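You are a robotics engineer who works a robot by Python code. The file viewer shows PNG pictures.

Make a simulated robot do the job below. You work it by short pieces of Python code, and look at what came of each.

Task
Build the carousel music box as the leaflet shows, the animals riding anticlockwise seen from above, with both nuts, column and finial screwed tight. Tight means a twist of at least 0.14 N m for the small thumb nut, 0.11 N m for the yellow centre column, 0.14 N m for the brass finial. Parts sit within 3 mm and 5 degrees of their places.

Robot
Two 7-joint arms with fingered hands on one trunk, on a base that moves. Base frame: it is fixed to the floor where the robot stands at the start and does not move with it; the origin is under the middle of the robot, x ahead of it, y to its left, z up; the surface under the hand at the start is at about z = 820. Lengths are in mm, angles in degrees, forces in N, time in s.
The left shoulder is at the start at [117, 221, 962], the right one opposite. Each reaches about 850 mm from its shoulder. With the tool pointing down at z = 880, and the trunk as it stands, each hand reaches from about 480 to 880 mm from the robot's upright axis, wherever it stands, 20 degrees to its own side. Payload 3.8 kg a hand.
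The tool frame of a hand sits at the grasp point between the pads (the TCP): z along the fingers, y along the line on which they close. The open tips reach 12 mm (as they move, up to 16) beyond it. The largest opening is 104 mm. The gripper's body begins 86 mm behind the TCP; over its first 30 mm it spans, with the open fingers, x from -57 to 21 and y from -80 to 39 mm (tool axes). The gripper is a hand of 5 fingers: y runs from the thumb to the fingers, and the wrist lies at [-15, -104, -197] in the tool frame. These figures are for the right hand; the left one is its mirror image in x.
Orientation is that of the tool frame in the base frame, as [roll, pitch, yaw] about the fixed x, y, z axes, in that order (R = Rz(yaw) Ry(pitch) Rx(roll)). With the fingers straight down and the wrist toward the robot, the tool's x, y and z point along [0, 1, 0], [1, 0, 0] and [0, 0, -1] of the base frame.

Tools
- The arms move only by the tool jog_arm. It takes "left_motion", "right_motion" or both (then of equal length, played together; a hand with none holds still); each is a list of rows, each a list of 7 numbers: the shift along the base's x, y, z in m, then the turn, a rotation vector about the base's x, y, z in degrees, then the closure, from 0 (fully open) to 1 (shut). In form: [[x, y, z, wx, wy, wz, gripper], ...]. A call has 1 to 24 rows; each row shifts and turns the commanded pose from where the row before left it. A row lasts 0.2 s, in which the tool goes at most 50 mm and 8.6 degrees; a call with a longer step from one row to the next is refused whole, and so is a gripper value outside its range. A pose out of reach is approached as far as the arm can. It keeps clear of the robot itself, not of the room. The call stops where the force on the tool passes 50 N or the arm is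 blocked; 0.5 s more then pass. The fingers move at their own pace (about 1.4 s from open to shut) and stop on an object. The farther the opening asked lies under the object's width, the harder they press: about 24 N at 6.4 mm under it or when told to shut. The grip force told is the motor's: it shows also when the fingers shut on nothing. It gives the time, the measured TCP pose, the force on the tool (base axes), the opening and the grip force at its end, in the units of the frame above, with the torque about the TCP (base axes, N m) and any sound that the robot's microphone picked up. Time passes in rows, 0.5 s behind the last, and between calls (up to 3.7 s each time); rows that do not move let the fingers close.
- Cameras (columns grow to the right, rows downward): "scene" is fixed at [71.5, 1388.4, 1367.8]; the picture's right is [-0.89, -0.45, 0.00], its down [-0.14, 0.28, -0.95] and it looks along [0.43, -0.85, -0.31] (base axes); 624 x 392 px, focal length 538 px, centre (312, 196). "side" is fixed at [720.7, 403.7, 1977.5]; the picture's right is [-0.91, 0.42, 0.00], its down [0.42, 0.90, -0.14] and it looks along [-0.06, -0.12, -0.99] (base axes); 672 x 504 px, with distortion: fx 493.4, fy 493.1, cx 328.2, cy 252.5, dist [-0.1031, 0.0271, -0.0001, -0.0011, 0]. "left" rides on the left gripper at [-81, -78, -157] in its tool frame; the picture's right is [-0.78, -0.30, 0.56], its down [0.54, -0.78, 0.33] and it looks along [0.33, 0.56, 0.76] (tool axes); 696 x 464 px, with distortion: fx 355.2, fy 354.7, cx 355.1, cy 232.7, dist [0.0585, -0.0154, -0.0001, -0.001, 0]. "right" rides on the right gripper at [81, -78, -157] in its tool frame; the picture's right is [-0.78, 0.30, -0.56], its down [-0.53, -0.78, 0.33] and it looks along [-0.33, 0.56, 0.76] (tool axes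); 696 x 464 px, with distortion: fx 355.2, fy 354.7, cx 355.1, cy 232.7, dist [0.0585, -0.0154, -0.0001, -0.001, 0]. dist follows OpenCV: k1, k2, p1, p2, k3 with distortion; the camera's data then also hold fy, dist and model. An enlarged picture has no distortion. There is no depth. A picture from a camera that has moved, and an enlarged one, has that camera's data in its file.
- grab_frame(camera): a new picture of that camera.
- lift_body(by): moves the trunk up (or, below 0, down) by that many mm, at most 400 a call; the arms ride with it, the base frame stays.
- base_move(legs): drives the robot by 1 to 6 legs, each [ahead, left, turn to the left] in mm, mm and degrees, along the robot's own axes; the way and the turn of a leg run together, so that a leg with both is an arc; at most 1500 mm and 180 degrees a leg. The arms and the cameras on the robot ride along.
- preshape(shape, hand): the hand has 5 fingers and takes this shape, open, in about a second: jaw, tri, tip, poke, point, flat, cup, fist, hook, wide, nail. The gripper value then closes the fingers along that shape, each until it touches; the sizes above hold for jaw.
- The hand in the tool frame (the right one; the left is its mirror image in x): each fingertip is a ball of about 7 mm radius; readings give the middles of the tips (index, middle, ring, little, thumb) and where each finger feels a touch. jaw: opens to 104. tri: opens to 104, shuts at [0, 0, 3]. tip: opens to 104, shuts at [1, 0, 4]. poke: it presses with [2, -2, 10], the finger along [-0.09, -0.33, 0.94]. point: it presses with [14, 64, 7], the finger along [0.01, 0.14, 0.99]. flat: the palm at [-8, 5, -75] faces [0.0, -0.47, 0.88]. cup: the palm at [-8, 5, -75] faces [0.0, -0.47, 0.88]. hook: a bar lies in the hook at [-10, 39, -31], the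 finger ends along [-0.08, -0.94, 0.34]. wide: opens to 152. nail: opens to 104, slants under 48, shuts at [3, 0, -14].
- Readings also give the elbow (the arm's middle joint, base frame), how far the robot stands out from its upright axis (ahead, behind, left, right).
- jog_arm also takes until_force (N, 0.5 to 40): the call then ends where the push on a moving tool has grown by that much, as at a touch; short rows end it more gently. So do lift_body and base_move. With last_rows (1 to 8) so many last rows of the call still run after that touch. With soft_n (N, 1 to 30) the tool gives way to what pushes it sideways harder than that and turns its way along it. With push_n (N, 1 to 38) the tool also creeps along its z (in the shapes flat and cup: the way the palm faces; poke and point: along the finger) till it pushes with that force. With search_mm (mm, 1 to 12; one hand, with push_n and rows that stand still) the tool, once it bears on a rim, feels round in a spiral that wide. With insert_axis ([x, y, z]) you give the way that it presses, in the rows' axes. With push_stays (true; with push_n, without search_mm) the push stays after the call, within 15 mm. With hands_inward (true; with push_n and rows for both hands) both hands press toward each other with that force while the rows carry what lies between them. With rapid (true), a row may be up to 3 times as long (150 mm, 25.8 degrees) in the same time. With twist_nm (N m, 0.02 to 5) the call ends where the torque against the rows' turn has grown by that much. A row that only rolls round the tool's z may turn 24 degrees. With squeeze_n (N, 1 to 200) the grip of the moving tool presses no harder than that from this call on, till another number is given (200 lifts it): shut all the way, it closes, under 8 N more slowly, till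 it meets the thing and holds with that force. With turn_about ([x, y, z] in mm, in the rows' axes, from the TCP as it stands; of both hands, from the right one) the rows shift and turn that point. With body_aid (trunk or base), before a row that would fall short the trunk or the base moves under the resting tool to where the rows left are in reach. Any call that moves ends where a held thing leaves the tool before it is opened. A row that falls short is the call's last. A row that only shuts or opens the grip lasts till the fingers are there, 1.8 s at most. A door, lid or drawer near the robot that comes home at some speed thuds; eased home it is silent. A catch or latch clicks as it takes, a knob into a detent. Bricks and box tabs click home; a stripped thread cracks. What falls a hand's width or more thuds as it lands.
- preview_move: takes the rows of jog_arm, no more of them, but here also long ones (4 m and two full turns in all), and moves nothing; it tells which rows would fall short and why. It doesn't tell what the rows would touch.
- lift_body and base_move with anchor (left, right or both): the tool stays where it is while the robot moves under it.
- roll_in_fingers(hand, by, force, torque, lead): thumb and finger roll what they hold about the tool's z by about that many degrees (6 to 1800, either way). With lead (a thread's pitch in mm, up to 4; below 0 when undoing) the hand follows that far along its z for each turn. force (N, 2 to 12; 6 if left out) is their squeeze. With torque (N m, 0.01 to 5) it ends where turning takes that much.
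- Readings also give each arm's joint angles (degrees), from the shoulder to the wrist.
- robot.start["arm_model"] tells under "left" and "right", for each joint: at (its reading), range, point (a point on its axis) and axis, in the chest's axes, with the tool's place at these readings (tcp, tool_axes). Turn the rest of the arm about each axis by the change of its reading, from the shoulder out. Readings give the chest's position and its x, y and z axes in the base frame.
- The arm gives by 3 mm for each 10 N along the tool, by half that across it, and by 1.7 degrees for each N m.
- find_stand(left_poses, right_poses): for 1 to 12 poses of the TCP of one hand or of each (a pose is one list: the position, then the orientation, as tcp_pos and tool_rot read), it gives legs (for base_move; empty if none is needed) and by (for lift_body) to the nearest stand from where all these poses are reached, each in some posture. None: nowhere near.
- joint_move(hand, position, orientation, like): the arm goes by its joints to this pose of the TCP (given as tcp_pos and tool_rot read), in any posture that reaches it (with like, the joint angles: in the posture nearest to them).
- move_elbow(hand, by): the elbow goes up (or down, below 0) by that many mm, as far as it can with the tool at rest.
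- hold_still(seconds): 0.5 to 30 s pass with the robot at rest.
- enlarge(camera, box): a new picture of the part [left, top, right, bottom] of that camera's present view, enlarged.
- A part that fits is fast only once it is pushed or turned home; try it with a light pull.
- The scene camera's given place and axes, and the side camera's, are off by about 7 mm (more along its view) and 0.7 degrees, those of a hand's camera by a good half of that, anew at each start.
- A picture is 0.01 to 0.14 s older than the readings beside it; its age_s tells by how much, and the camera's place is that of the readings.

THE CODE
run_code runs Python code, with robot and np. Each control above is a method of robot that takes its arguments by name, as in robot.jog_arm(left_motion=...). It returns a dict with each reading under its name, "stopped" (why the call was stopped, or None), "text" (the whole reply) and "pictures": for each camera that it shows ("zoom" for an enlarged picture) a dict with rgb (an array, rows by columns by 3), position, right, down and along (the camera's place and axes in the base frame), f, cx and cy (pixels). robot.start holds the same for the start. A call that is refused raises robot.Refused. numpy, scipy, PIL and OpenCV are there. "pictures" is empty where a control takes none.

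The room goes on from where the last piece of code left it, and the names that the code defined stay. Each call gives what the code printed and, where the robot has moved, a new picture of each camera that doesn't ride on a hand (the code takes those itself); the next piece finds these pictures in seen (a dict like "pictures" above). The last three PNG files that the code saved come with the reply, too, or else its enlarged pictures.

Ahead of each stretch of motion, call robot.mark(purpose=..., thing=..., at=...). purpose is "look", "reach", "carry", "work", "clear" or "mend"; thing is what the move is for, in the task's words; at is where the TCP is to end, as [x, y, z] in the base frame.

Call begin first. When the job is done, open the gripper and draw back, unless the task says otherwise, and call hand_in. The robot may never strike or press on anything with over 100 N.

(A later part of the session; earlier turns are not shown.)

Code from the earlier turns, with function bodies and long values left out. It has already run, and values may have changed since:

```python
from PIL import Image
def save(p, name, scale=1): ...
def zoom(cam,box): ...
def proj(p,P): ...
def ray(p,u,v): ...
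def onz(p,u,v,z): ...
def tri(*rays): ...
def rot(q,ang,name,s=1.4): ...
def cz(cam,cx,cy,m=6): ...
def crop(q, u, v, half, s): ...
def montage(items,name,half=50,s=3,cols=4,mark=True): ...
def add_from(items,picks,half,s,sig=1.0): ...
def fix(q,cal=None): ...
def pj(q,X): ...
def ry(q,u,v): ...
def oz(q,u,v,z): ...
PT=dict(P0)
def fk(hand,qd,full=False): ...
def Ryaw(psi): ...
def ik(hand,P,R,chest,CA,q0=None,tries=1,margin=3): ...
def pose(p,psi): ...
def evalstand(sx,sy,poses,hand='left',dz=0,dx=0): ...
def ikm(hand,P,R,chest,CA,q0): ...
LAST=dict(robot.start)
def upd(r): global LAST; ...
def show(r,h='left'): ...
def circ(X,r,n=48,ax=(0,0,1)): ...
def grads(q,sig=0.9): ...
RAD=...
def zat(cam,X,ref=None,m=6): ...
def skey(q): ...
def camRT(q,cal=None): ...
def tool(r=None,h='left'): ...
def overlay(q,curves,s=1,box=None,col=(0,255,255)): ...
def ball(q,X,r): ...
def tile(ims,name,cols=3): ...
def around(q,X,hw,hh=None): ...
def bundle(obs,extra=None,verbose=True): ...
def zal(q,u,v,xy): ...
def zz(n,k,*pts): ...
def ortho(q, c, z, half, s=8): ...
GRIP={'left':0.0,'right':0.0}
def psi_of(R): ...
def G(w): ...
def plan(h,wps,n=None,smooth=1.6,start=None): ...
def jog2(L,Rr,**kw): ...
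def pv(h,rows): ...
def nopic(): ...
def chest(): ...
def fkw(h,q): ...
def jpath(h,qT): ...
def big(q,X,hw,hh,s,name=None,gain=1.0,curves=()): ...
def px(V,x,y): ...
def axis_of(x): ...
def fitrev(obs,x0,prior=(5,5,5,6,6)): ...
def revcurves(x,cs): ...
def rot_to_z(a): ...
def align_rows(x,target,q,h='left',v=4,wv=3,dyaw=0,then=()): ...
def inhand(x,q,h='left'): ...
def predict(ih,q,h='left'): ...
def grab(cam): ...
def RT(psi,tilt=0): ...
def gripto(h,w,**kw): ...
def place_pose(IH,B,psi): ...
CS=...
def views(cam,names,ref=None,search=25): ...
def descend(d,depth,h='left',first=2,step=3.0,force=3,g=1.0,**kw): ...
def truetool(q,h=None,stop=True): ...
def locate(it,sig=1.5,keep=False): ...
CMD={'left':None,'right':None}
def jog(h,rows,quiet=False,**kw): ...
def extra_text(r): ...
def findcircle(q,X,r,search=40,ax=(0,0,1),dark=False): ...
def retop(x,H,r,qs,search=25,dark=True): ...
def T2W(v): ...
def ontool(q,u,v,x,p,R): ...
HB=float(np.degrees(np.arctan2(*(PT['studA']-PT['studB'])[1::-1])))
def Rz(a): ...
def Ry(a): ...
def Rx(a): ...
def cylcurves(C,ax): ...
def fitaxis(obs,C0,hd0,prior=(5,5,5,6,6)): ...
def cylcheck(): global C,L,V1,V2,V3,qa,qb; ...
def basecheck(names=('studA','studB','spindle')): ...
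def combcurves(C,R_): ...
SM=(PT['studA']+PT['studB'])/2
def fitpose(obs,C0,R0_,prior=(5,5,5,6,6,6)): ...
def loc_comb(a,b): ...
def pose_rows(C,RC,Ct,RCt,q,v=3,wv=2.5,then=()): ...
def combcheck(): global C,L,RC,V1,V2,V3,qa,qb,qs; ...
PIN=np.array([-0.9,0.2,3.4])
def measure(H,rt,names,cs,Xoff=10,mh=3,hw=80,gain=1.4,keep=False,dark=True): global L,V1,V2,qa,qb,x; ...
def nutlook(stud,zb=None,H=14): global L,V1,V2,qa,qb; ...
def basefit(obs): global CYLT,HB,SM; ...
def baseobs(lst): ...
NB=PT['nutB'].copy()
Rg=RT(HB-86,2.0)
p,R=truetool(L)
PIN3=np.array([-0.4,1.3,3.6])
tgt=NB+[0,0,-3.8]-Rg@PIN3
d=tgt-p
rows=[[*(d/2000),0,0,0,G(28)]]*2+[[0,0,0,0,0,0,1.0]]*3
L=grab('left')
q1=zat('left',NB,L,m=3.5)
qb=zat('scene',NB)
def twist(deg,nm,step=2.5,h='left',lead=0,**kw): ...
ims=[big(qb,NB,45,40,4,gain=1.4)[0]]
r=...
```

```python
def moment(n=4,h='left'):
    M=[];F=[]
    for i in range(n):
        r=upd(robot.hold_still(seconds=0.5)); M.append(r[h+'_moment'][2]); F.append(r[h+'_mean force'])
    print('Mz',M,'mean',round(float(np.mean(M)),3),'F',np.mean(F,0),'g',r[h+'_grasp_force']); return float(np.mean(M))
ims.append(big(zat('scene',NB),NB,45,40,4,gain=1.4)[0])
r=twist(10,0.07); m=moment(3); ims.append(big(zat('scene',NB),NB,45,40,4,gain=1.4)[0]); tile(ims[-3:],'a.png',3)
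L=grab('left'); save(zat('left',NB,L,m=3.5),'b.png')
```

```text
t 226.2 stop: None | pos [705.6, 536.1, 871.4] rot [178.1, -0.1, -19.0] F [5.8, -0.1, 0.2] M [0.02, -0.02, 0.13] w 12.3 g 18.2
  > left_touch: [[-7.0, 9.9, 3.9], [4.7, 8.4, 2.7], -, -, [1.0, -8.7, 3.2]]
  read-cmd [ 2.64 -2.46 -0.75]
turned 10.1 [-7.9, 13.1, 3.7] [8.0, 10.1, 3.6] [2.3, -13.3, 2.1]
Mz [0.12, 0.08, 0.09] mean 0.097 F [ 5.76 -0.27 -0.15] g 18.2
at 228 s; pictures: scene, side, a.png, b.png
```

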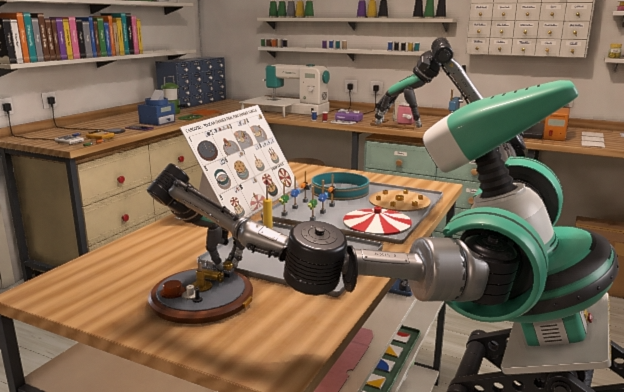

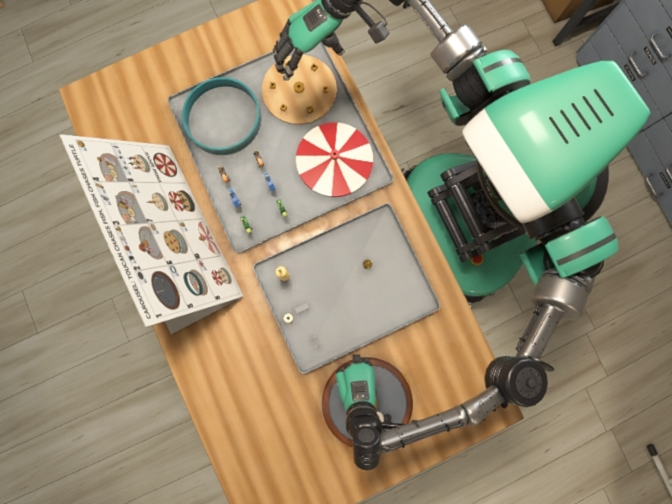

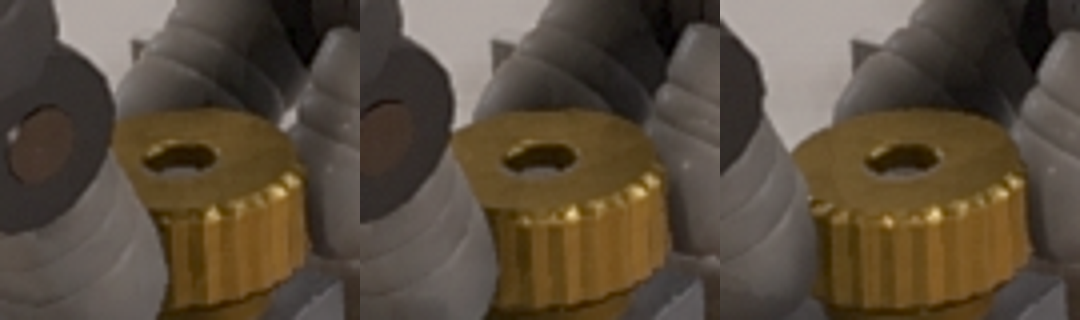

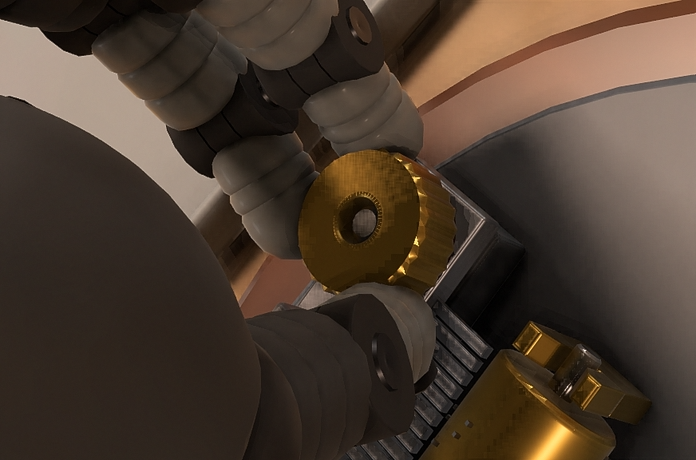

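```python
r=gripto('left',29,quiet=True)
L=grab('left'); it=views('left',['nutB'],L); qb=zat('scene',NB); (u,v),s_=findcircle(qb,NB,3.5,6); T,e=tri(ry(*it[0][1:]),ry(qb,u,v)); print('nut',T-NB,e,oz(qb,u,v,NB[2])-NB)
locate(it); p,R=truetool(L); print(p-CMD['left'][0])
Rg=RT(HB-80,2.0); tgt=NB+[0,0,-3.8]-Rg@PIN3
r=jog('left',plan('left',[dict(p=tgt,R=Rg,wv=8)],start=((p+CMD['left'][0])/2,R),smooth=1))
L=grab('left'); it=views('left',['nutB'],L); locate(it); p,R=truetool(L); print('true-tgt',p-tgt); nopic()
```

```text
nut [-0.3 -0.3  0.5] [0.47, 0.47] [ 0.52 -0.64  0.  ]
stop [ 0.5   0.79 -0.24] res {'nutB': 0.3}
[ 3.45 -2.28 -0.67]
t 231.8 stop: None | pos [703.6, 537.9, 872.1] rot [178.0, -0.6, 16.4] F [9.1, -2.6, 1.6] M [-0.01, -0.13, -0.24] w 27.2 g 0.0
  > left_touch: [-, -, -, -, [2.5, -23.6, 10.5]]
  read-cmd [ 2.52 -1.81 -0.39]
stop [0.75 1.07 0.11] res {'nutB': 0.3}
true-tgt [1.36 0.04 0.14]
at 232 s; pictures: scene, side, n.png
```

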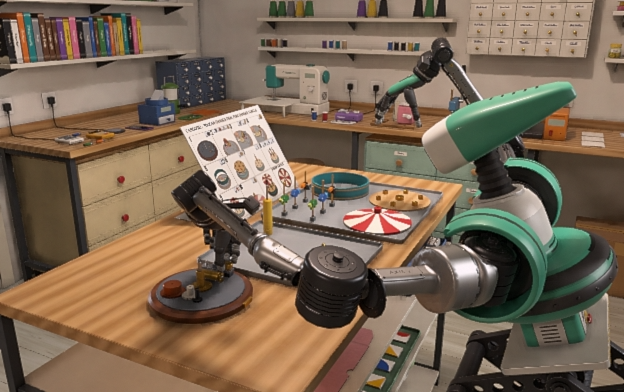

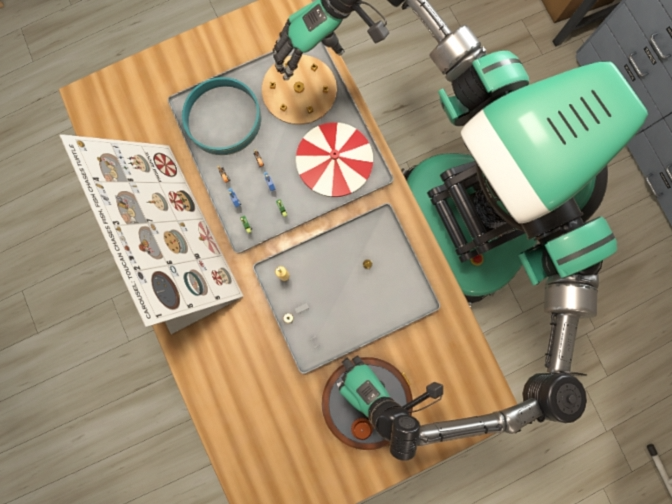

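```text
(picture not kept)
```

```python
r=jog('left',[[0,0,0.0003,0,0,0,1.0]]+[[0,0,0,0,0,0,1.0]]*6,squeeze_n=200); print(r['left_fingertips'])
m=moment(2)
qb=zat('scene',NB); L=grab('left'); q1=zat('left',NB,L,m=3); cs=[circ(NB,10.3),circ(NB,3.5)]
tile([big(q1,NB,200,190,1.2,gain=1.4)[0],big(qb,NB,90,80,2.8,gain=1.4,curves=cs)[0]],'a.png'); ims=[big(qb,NB,45,40,4,gain=1.4)[0]]
```

```text
t 234.2 stop: None | pos [698.0, 539.0, 870.7] rot [178.1, 0.0, 16.6] F [-5.0, -0.4, 0.2] M [-0.02, 0.04, 0.01] w 11.5 g 23.8
  > left_mean force: [-4.82, -0.93, 0.12]
  > left_touch: [[-6.2, 8.9, 3.0], [8.3, 11.7, 3.1], -, -, [0.2, -7.8, 3.6]]
  read-cmd [-3.08 -0.71 -2.09]
[[-9.1, 11.0, 4.2], [10.2, 14.6, 2.7], [24.9, -4.9, -65.4], [36.7, -6.3, -69.8], [-0.9, -11.4, 2.1]]
Mz [-0.03, -0.04] mean -0.035 F [-5.   -1.44  0.23] g 24.3
at 235 s; pictures: scene, side, a.png
```

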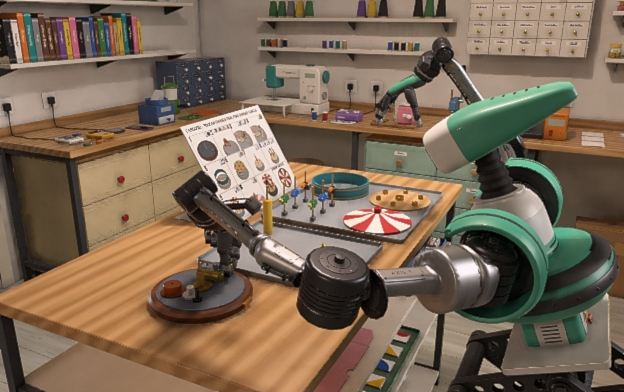

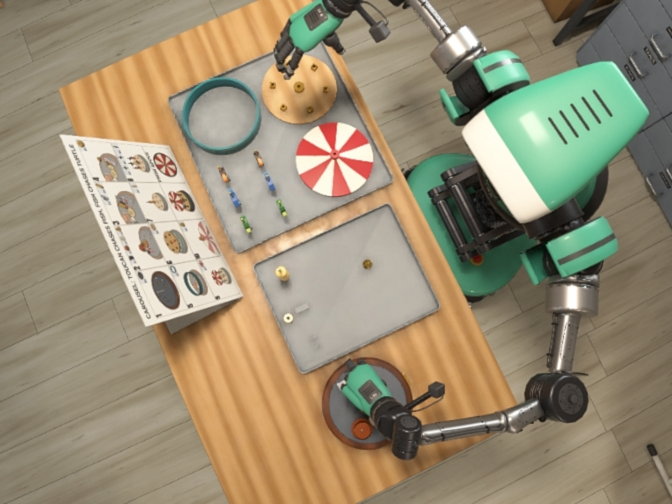

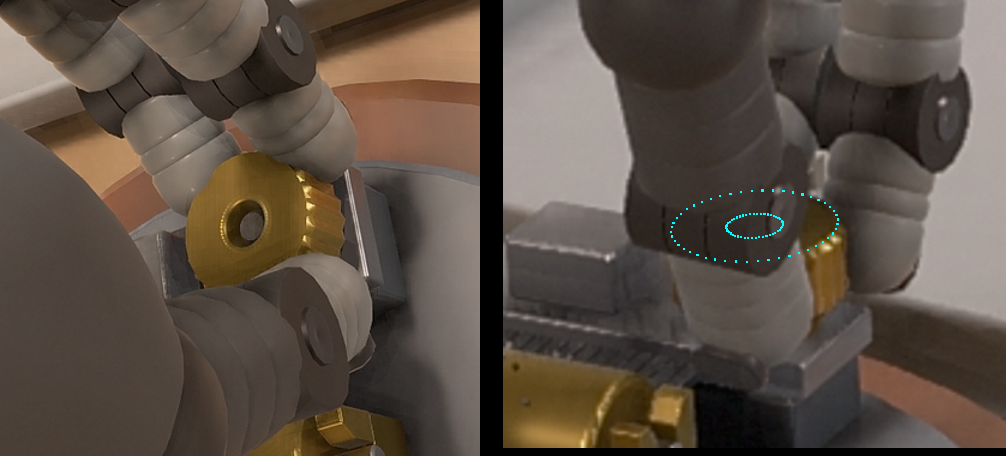

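```python
robot.mark(purpose='work',thing='thumb nut',at=[702,538,872])
r=twist(30,0.21,step=5); m=moment(2)
qb=zat('scene',NB); ims.append(big(qb,NB,45,40,4,gain=1.4)[0]); L=grab('left'); q2=zat('left',NB,L,m=3); ims.append(big(q2,NB,180,160,1,gain=1.4)[0]); tile(ims,'a.png')
```

```text
t 237.6 stop: None | pos [697.2, 539.0, 872.2] rot [178.0, 0.3, -12.9] F [-4.4, 2.7, 0.9] M [0.0, 0.0, 0.15] w 10.7 g 23.7
  > left_touch: [[-5.6, 4.3, 3.1], [8.1, 12.0, 3.4], -, -, [-0.8, -6.4, 1.7]]
  read-cmd [-3.88 -0.71 -0.59]
turned 29.5 [-9.6, 7.2, 2.8] [10.4, 14.9, 2.9] [-3.2, -11.5, 1.8]
Mz [0.09, 0.13] mean 0.11 F [-4.78  3.19 -0.11] g 23.7
at 239 s; pictures: scene, side, a.png
```

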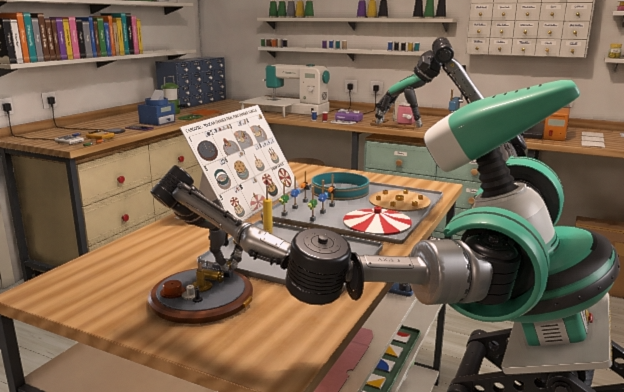

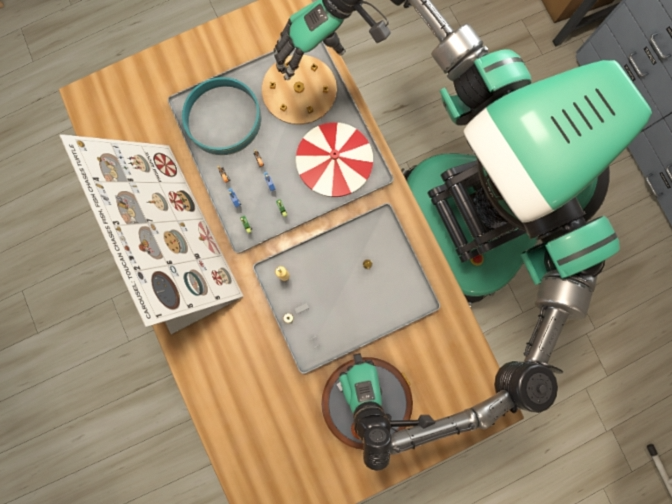

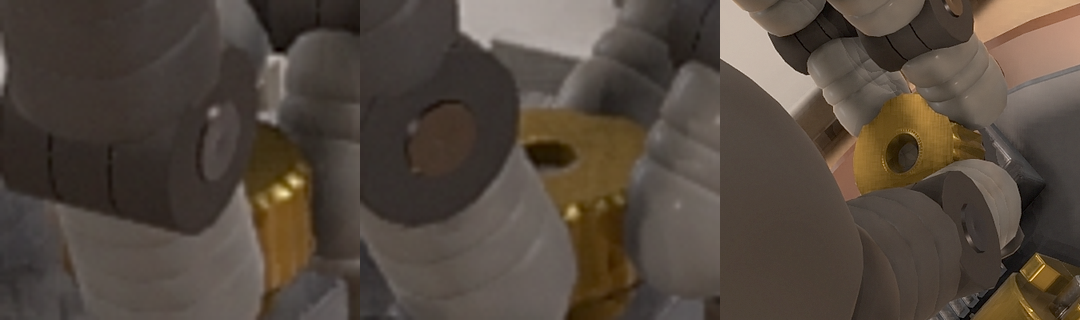

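```python
robot.mark(purpose='mend',thing='thumb nut',at=[703,538,875])
r=jog('left',[[0,0,0.001,0,0,0,G(22)],[0,0,0.002,0,0,0,G(26)]],squeeze_n=18)
Rg=RT(HB-76,2.0); tgt=NB+[0,0,-3.4]-Rg@PIN3
p,R=tool(); r=jog('left',plan('left',[dict(p=tgt+[0,0,3],R=Rg,wv=8)],start=(p,R),smooth=1))
L=grab('left'); it=views('left',['nutB'],L); qb=zat('scene',PT['spindle']-[0,0,45])
ob=[(n,qb,*findcircle(qb,PT[n],RAD[n],7,dark=n.endswith('Top'))[0]) for n in ('spindle','studA','redTop','whiteTop','govTop')]; basefit(ob); NB=PT['nutB'].copy(); tgt=NB+[0,0,-3.4]-Rg@PIN3
locate(it); p,R=truetool(L); print('true-tgt',p-tgt,'nut in tool',R.T@(NB-p)); q1=zat('left',NB,L,m=3)
cs=[circ(NB,10.3),circ(NB,3.5)]; tile([big(q1,NB,200,190,1.2,gain=1.4)[0],big(qb,NB,90,80,2.8,gain=1.4,curves=cs)[0]],'a.png')
```

```text
t 239.4 stop: None | pos [700.2, 538.2, 876.8] rot [178.0, 0.2, -13.0] F [-1.3, -0.2, -0.6] M [0.01, 0.01, -0.01] w 16.6 g 0.1
  > left_touch: [[-3.9, 8.5, 3.8], -, -, -, [1.2, -9.1, 3.4]]
  read-cmd [-0.88 -1.51  1.01]
t 241.2 stop: None | pos [701.7, 538.5, 873.7] rot [178.0, -0.2, 20.4] F [0.4, 0.0, 2.5] M [0.06, 0.0, 0.02] w 27.7 g 0.2
  > left_touch: [-, -, -, -, [1.7, -23.8, 12.0]]
  read-cmd [-1.88 -1.56 -0.84]
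base moved [ 0.54 -0.46  0.36] res {('spindle', 'scene'): 0.6, ('studA', 'scene'): 3.6, ('redTop', 'scene'): 1.3, ('whiteTop', 'scene'): 1.1, ('govTop', 'scene'): 0.4}
stop [ 0.21 -0.71  0.34] res {'nutB': 0.2}
true-tgt [-0.39  1.72  0.29] nut in tool [-0.63  3.15  0.56]
at 241 s; pictures: scene, side, a.png
```

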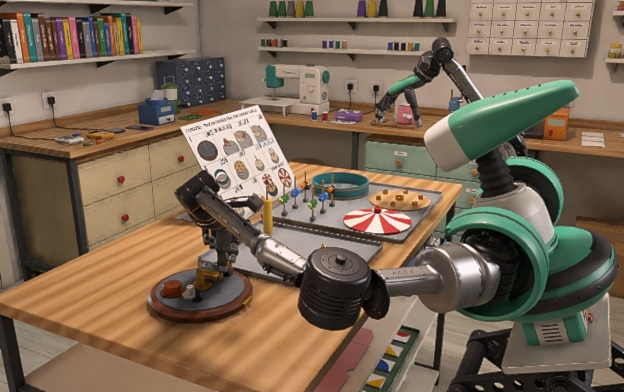

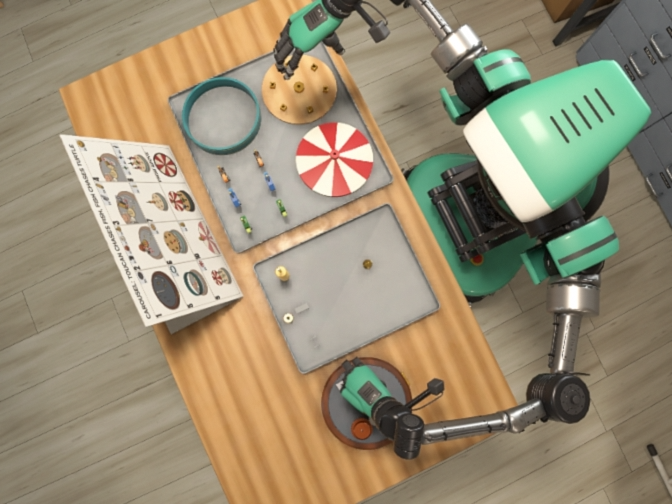

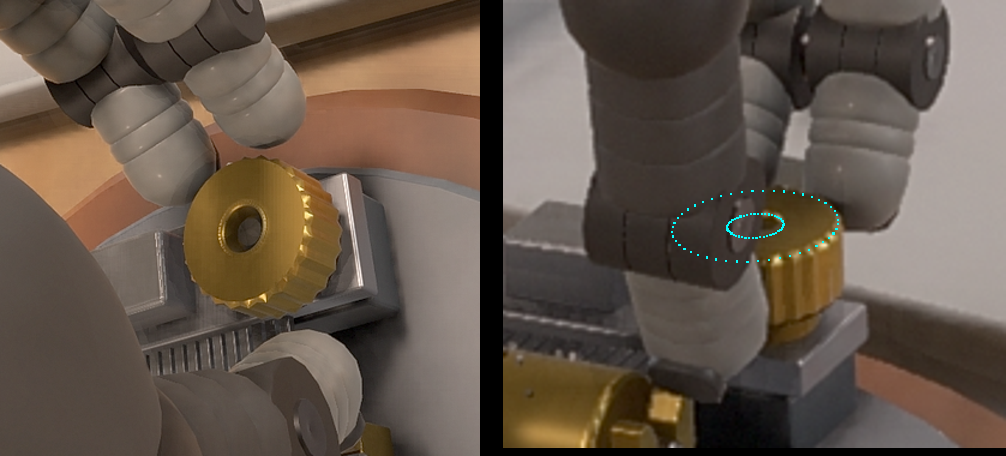

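```python
robot.mark(purpose='work',thing='thumb nut',at=[703,538,872])
a0=LAST['left_tool_rot'][2]
rows=[[0.0006,-0.0015,-0.0004,0,0,0,G(24)],[0,0,0,0,0,0,1.0]]+[[0,0,0,0,0,0,1.0]]*4+[[0,0,0,0,0,-8.4,1.0]]*5
r=jog('left',rows,twist_nm=0.19,squeeze_n=20); print('turned',a0-r['left_tool_rot'][2],r['left_fingertips'])
qb=zat('scene',NB); L=grab('left'); q2=zat('left',NB,L,m=3); tile([big(qb,NB,45,40,4,gain=1.4)[0],big(q2,NB,180,160,1,gain=1.4)[0]],'a.png')
```

```text
t 244.2 stop: stopped in row 11 (left hand): the torque grew by the amount asked; the commanded pose is now the measured one | pos [705.3, 537.3, 873.4] rot [177.7, -0.5, -14.8] F [1.4, 2.2, -0.3] M [-0.07, -0.05, 0.18] w 18.1 g 20.0
  > left_touch: [[-7.1, 11.9, 3.9], [6.7, 10.4, 5.2], -, -, [-3.5, -8.6, 1.3]]
  read-cmd [0. 0. 0.]
turned 35.2 [[-8.5, 15.1, 3.4], [10.5, 13.4, 1.3], [25.3, -4.1, -66.1], [36.9, -6.1, -71.6], [-5.7, -12.1, 0.9]]
at 244 s; pictures: scene, side, a.png
```

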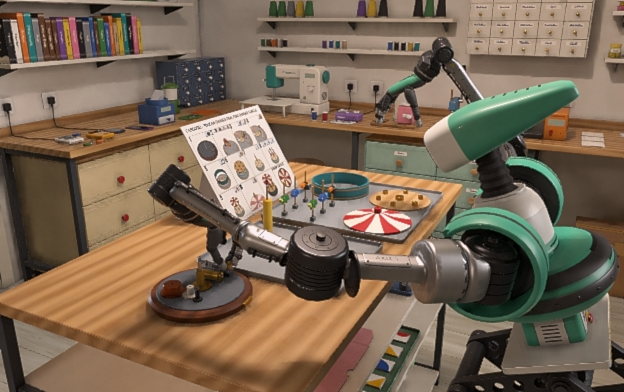

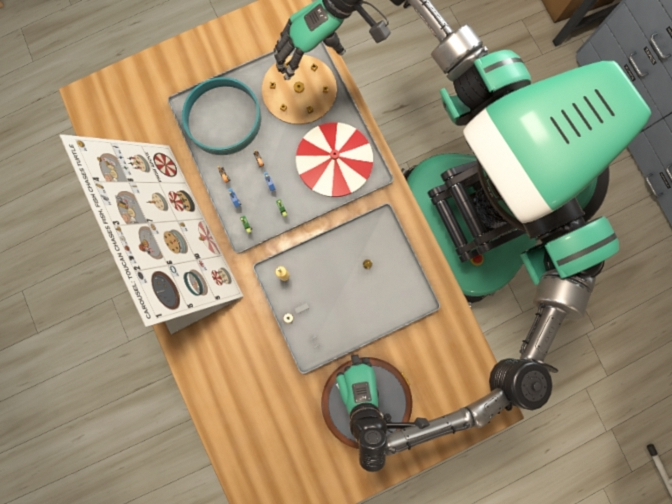

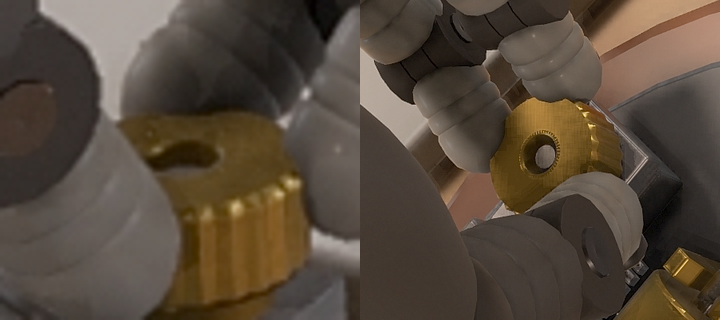

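```python
robot.mark(purpose='clear',thing='thumb nut',at=[740,470,930])
r=jog('left',[[0,0,0,0,0,0,G(23)],[0,0,0.003,0,0,0,G(25)],[0,0,0.008,0,0,0,G(26)]]+plan('left',[dict(d=[0,0,20],v=20),dict(p=[770,420,915],psi=-65)],start=(tool()[0]+[0,0,11],tool()[1]),smooth=1.2)[0:],quiet=True) if False else None
p,R=tool(); GRIP['left']=G(24)
rows=[[0,0,0,0,0,0,G(24)]]+plan('left',[dict(d=[0,0,10],v=7,g=G(26)),dict(d=[0,0,25],v=25),dict(p=[775,410,912],psi=-62)],start=(p,R),smooth=1.2)
r=jog('left',rows)
robot.mark(purpose='reach',thing='second thumb nut',at=[805,356,837])
r=upd(robot.preshape(shape='tip',hand='left')); GRIP['left']=0.0
def baseupd(names=('spindle','studA','redTop','whiteTop','govTop','nutB'),s=6):
    qs=zat('side',PT['spindle']-[0,0,60]); qb=zat('scene',PT['spindle']-[0,0,45])
    ob=[(n,q,*findcircle(q,PT[n],RAD[n],s,dark=(n.endswith('Top') and q is qb))[0]) for q in (qs,qb) for n in names]; basefit(ob); return qs,qb
qs,qb=baseupd(); cs=[circ(PT[k],RAD[k],16) for k in ('spindle','studA','redTop','whiteTop','govTop','nutB')]
tile([overlay(qs,cs),overlay(qb,cs)],'a.png'); print(PT['studA'],PT['spindle'],HB)
```

```text
t 247.1 stop: None | pos [772.5, 411.0, 910.9] rot [-179.9, 0.4, 27.6] F [0.4, -0.1, -0.5] M [-0.03, 0.05, 0.02] w 26.6 g 0.1
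  read-cmd [-2.5  1.  -1.1]
base moved [ 0.06 -0.31 -0.06] res {('spindle', 'side'): 0.4, ('studA', 'side'): 7.4, ('redTop', 'side'): 1.3, ('whiteTop', 'side'): 1.2, ('govTop', 'side'): 0.4, ('nutB', 'side'): 10.4, ('spindle', 'scene'): 6.9, ('studA', 'scene'): 3.9, ('redTop', 'scene'): 1.0, ('whiteTop', 'scene'): 0.5, ('govTop', 'scene'): 0.7, ('nutB', 'scene'): 1.5}
[753.48 542.41 871.11] [720.49 604.73 911.19] 7.097443262307608
at 248 s; pictures: scene, side, a.png
```

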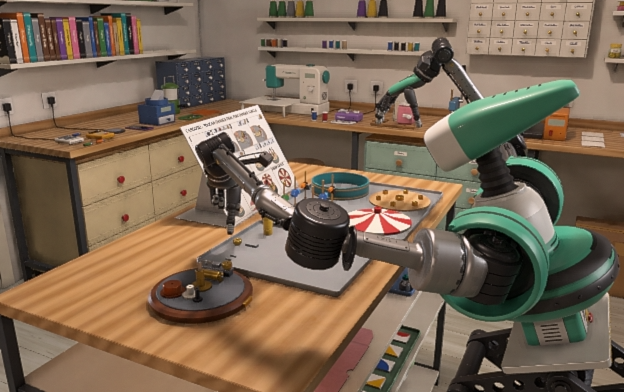

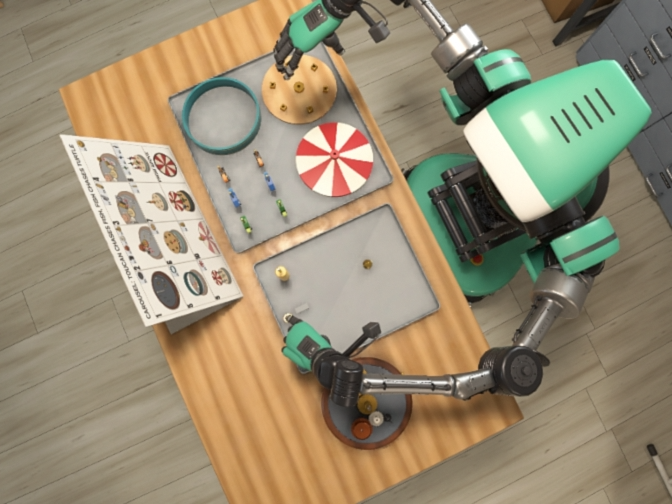

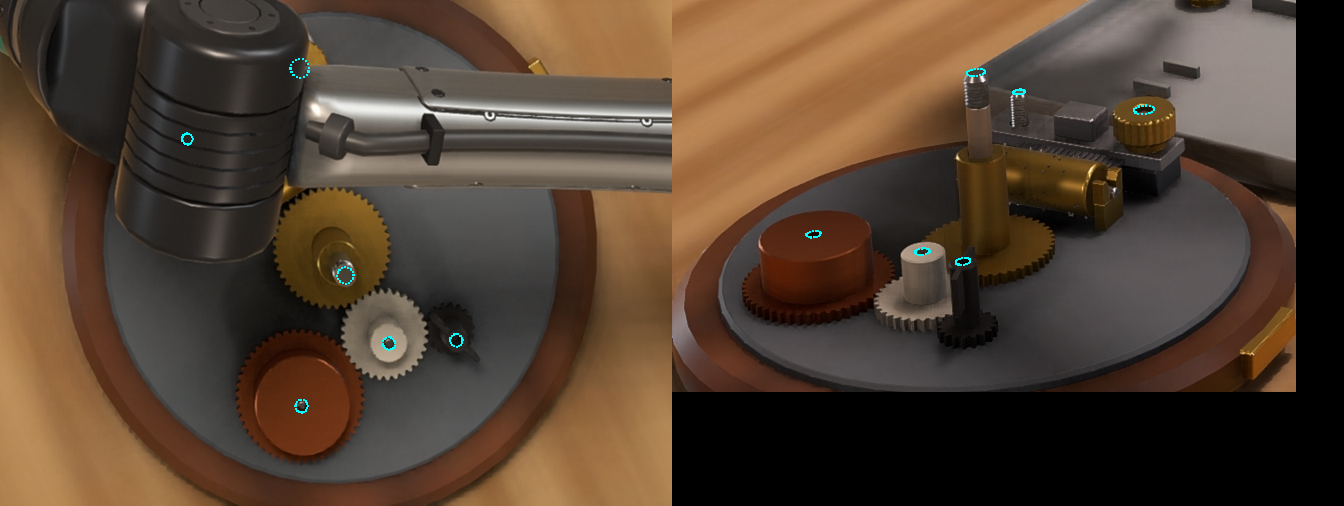

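```python
Rg=RT(-60,1.2); tgt=PT['nut2']+[0,0,-4.4]-Rg@PIN; p,R=tool()
r=jog('left',plan('left',[dict(p=tgt+[0,0,40],R=Rg,g=G(34),t=4.5),dict(p=tgt+[0,0,12],v=16,g=G(32)),dict(p=tgt+[0,0,4],v=7)],start=((p+CMD['left'][0])/2,R),smooth=1.2))
L=grab('left'); it=views('left',['nut2'],L); locate(it); p,R=truetool(L); print('true-tgt',p-tgt,R.T@(tgt-p))
qa=zat('left',PT['nut2'],L,m=3); overlay(qa,[circ(PT['nut2'],10.3),circ(PT['nut2'],3.3)],1).save('a.png')
```

```text
t 250.3 stop: None | pos [804.6, 359.5, 841.3] rot [179.0, -0.4, 29.6] F [0.0, -0.4, -0.9] M [-0.02, 0.01, 0.02] w 30.1 g 0.1
  read-cmd [-2.32  3.13 -0.31]
stop [1.42 2.28 0.31] res {'nut2': 0.4}
true-tgt [1.04 3.04 4.5 ] [-2.44  2.04  4.51]
at 250 s; pictures: scene, side, a.png
```

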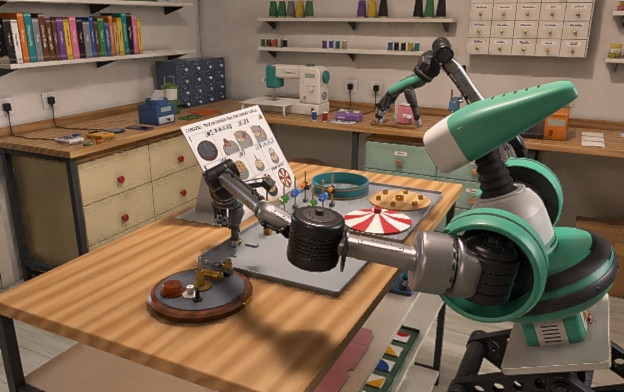

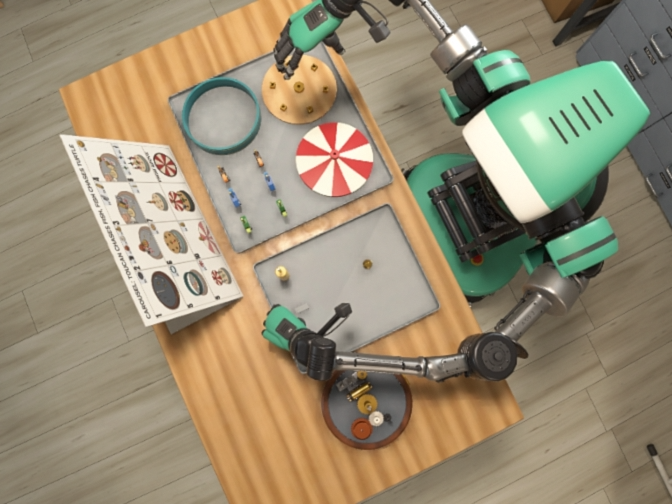

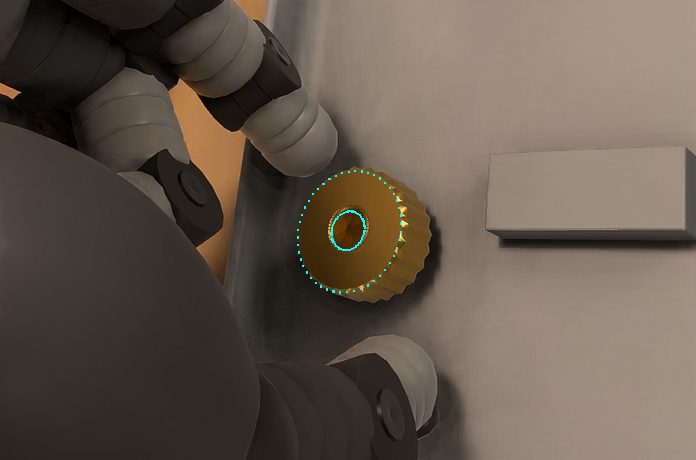

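```python
d=tgt-p; d[:2]*=0.9; CMD['left']=(p,R)
r=jog('left',[[*(d/2000),0,0,0,G(30)]]*2+[[0,0,0,0,0,0,1.0]],squeeze_n=10); print(r['left_fingertips'])
L=grab('left'); p,R=truetool(L); qa=zat('left',PT['nut2'],L); (u,v),s_=findcircle(qa,PT['nut2'],3.3,45); T=oz(qa,u,v,PT['nut2'][2]); x=np.r_[T-[0,0,14],0,0]; IH=inhand(x,L); print(T-PT['nut2'],IH)
assert r['left_width']>14 and abs(IH[0][2]-12.8)<2.5
robot.mark(purpose='carry',thing='second thumb nut',at=[753,542,878])
tp,Rp=place_pose(IH,PT['studA']+[0,0,15],HB-57)
r=jog('left',plan('left',[dict(d=[0,0,30],v=18),dict(p=tp+[5,-40,18],R=Rp),dict(p=tp+[0,0,6],v=20),dict(p=tp,v=8)],start=((p+CMD['left'][0])/2,R)))
L=grab('left'); it=views('left',['studA','nutB','spindle'],L,35); montage(it,'c.png',half=70,s=1.5); locate(it); save(L,'a.png')
x=predict(IH,L); T=x[:3]+[0,0,14]; qa=zat('left',T,L); (u,v),s_=findcircle(qa,T,3.4,30); print('in hand',oz(qa,u,v,T[2])-T); x[:3]+=oz(qa,u,v,T[2])-T; print(x,x[:3]-PT['studA'])
qb=zat('scene',T); qa=zat('left',T-[0,0,15],L,m=4); cs=revcurves(x,CS['nut'])+[circ(PT['studA'],2)]
tile([big(qa,T-[0,0,15],200,150,1.5,gain=1.4,curves=cs)[0],big(qb,T-[0,0,15],80,60,3.75,gain=1.4,curves=cs)[0]],'b.png')
```

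```text
t 252.7 stop: None | pos [805.0, 355.5, 836.4] rot [179.1, -0.3, 29.8] F [0.0, 0.2, 0.1] M [0.02, 0.0, 0.01] w 16.3 g 10.1
  > left_touch: [[-0.9, 9.9, 4.1], -, -, -, [-1.1, -10.9, 2.5]]
  read-cmd [-0.52 -1.43 -0.86]
[[0.5, 13.7, 4.3], [8.1, -2.9, -57.8], [24.6, -5.4, -64.0], [36.8, -5.5, -70.0], [-0.4, -16.2, 3.1]]
[-2.59 -2.31  0.  ] (array([-2.97,  0.  , 12.14]), array([ 0.01,  0.02, -1.  ]))
t 255.2 stop: None | pos [755.7, 542.8, 900.6] rot [178.7, 0.0, 40.1] F [0.3, 2.0, -0.8] M [-0.03, 0.02, 0.01] w 16.2 g 10.0
  > left_touch: [[-0.2, 10.7, 3.8], -, -, -, [-1.0, -11.4, 2.4]]
  read-cmd [-0.33 -2.48  1.92]
stop [0.78 0.58 0.04] res {'studA': 0.1, 'nutB': 0.4}
in hand [0.17 0.17 0.  ]
[754.55 540.76 888.21   0.13   0.38] [ 1.07 -1.65 17.1 ]
at 255 s; pictures: scene, side, c.png, a.png, b.png
```

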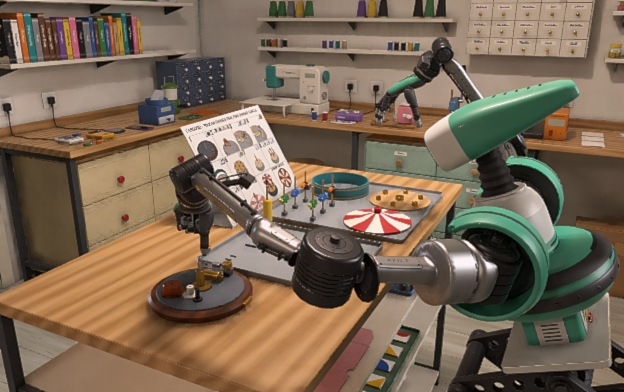

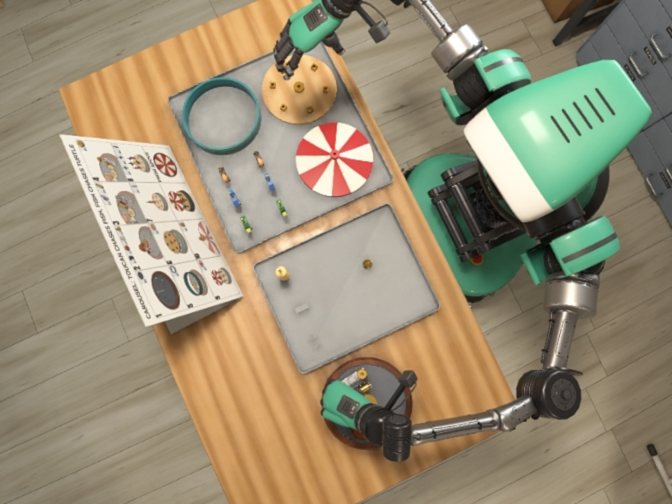

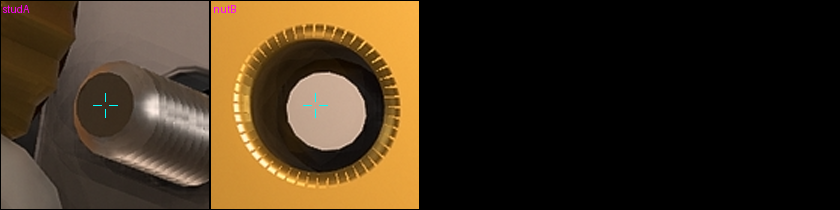

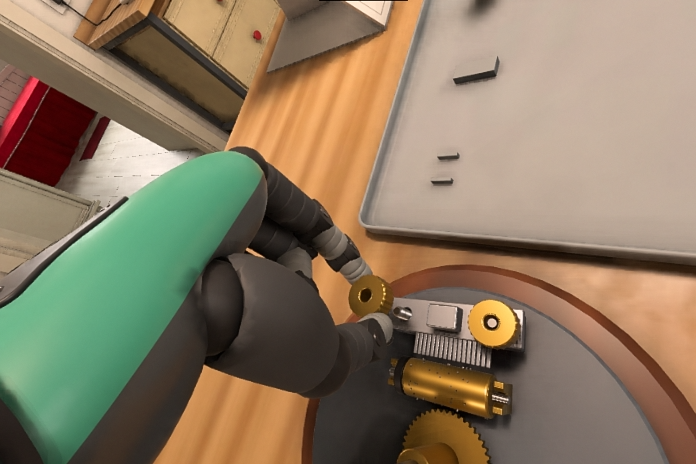

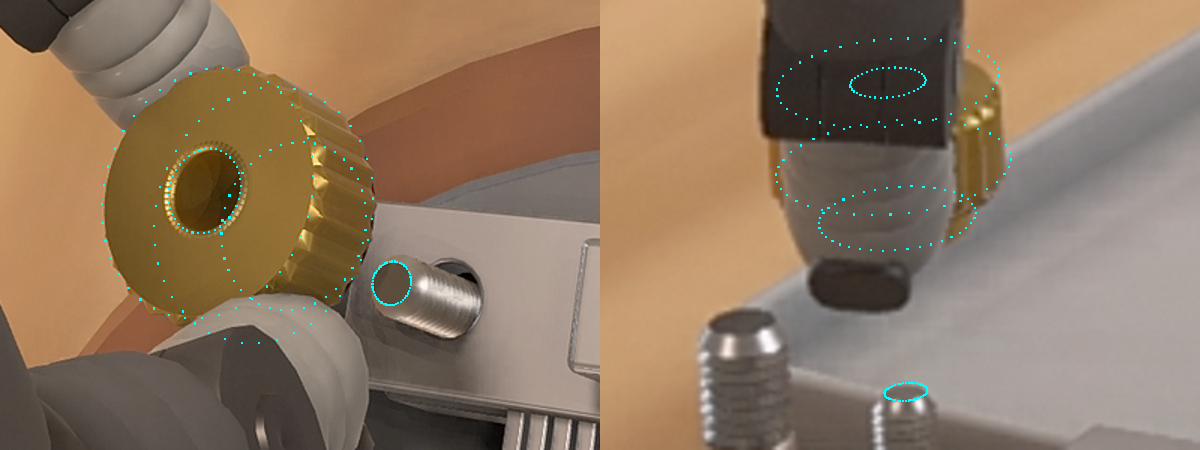

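```python
rows=[[-0.001,0.001,-0.004,0,0,0,1],[-0.0005,0.0005,-0.005,0,0,0,1],[0,0,-0.004,0,0,0,1],[0,0,-0.002,0,0,0,1]]+[[0,0,-0.0015,0,0,0,1]]*8
r=jog('left',rows,until_force=3)
def nutlook2(S_):
    global L,qa,qb
    L=grab('left'); locate(views('left',['nutB'],L,35)); qa=zat('left',S_+[0,0,4],L,m=6); best=max(((*findcircle(qa,S_+[0,0,zt],3.4,6),zt) for zt in np.arange(0,16,1.)),key=lambda t:t[1])
    z,lat=zal(qa,*best[0],S_); p,R=truetool(L); print('nut top',z,'lateral',lat,'in tool',R.T@(np.r_[S_[:2],z]-p)); cs=revcurves(np.r_[S_[:2],z-14,0,0],CS['nut'])
    qa=zat('left',S_,L,m=4); qb=zat('scene',S_); tile([big(qa,S_,170,130,1.6,gain=1.4,curves=cs[:2])[0],big(qb,S_,65,50,4.2,gain=1.4,curves=cs)[0]],'b.png'); return z
nutlook2(PT['studA'])
```

```text
t 257.9 stop: stopped in row 11 (left hand): the force on the tool changed by as much as was asked; the commanded pose now lies on the row's line, as far along as the tool got | pos [754.1, 543.6, 874.6] rot [178.7, 0.0, 40.2] F [1.4, 0.9, 0.5] M [-0.02, -0.04, -0.01] w 16.2 g 10.3
  > left_touch: [[-0.8, 10.4, 3.8], -, -, -, [0.3, -10.9, 2.7]]
  read-cmd [0. 0. 0.]
stop [-0.2  -0.27 -0.04] res {'nutB': 0.1}
nut top 876.7 lateral 0.1 in tool [-1.68  0.62 -0.87]
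at 258 s; pictures: scene, side, b.png
```

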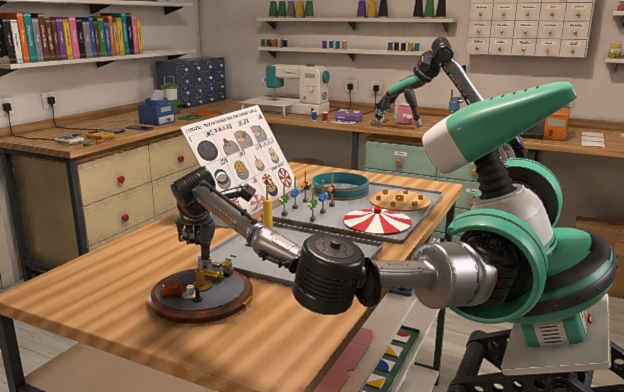

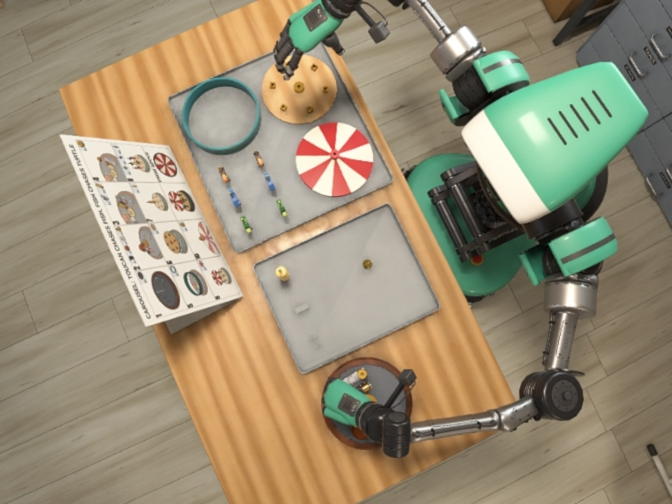

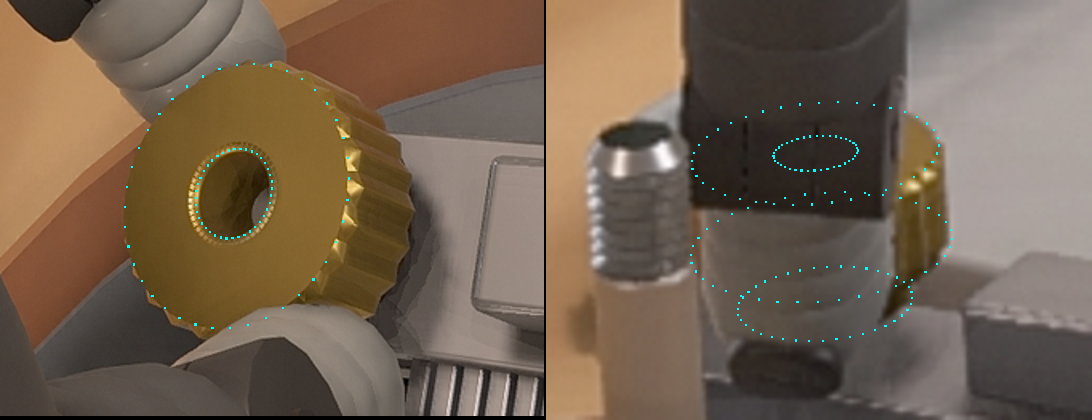

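```python
robot.mark(purpose='work',thing='second thumb nut',at=[754,543,873])
r=upd(robot.roll_in_fingers(hand='left',by=1130,force=9,lead=1.0)); show(r); extra_text(r); print(r['left_fingertips'])
CMD['left']=tool(); nutlook2(PT['studA'])
```

```text
t 317.2 stop: None | pos [753.6, 542.3, 875.1] rot [178.7, 0.0, 40.1] F [-0.1, -0.1, 0.5] M [-0.03, -0.04, 0.0] w 25.6 g 0.1
  > fingers rolled: 1115.0
  > strokes: 30
[[-3.0, 18.4, 3.2], [8.2, -3.4, -51.1], [25.0, -6.5, -59.9], [36.4, -7.1, -65.2], [2.6, -19.1, 2.8]]
stop [0.53 1.53 0.08] res {'nutB': 0.2}
nut top 872.1 lateral 0.0 in tool [-1.35 -0.47  1.67]
at 317 s; pictures: scene, side, b.png
```

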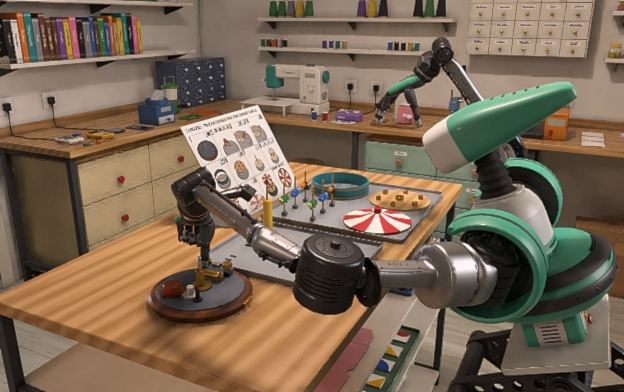

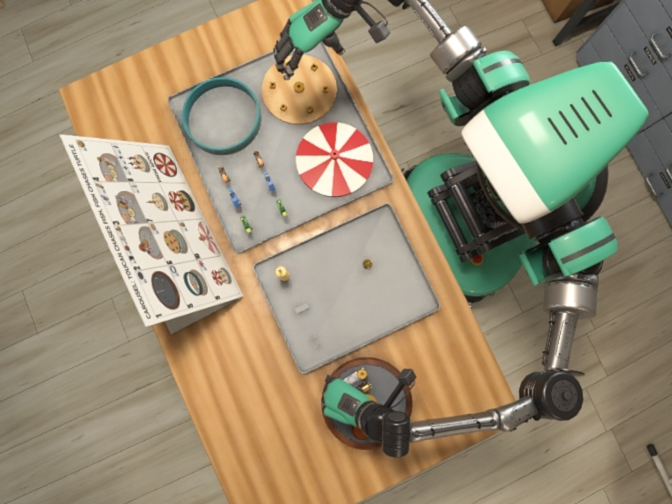

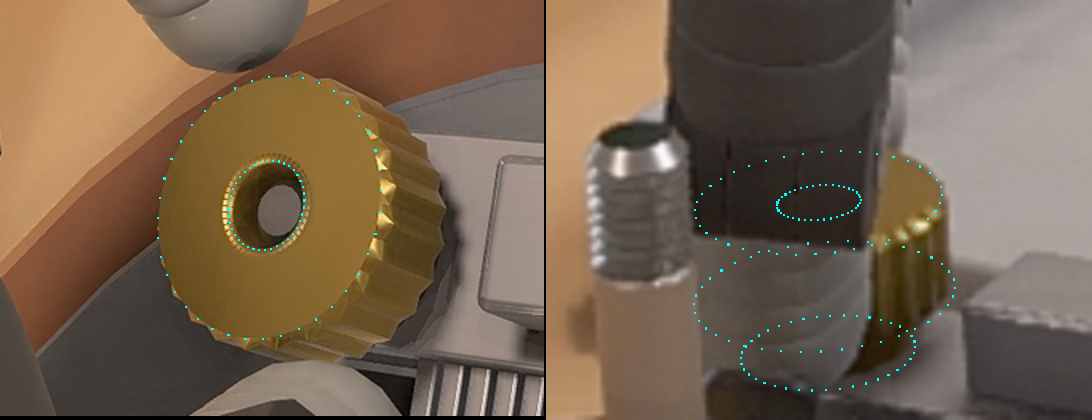

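```python
robot.mark(purpose='work',thing='second thumb nut',at=[753,543,873])
p,R=truetool(L); CMD['left']=(p,R); GRIP['left']=G(26)
r=jog('left',plan('left',[dict(d=[0,0,55],v=30)],start=(p,R),smooth=1.2),quiet=True)
r=upd(robot.preshape(shape='tri',hand='left')); GRIP['left']=0.0; show(r)
qb=zat('scene',SM)
for k in ('studA','studB'):
    (u,v),s_=findcircle(qb,np.r_[PT[k][:2],872.3],3.5,4); print(k,zal(qb,u,v,PT[k]))
L=grab('left'); qa=zat('left',SM,L,m=4); tile([Image.fromarray(qa['rgb']),big(qb,SM,110,70,3,gain=1.3)[0]],'a.png')
```

```text
t 319.4 stop: None | pos [754.5, 539.7, 929.6] rot [178.7, 0.0, 40.1] F [0.3, -0.3, 1.0] M [-0.01, 0.0, -0.02] w 96.4 g 0.1
studA (872.6, 0.5)
studB (872.7, 0.4)
at 320 s; pictures: scene, side, a.png
```

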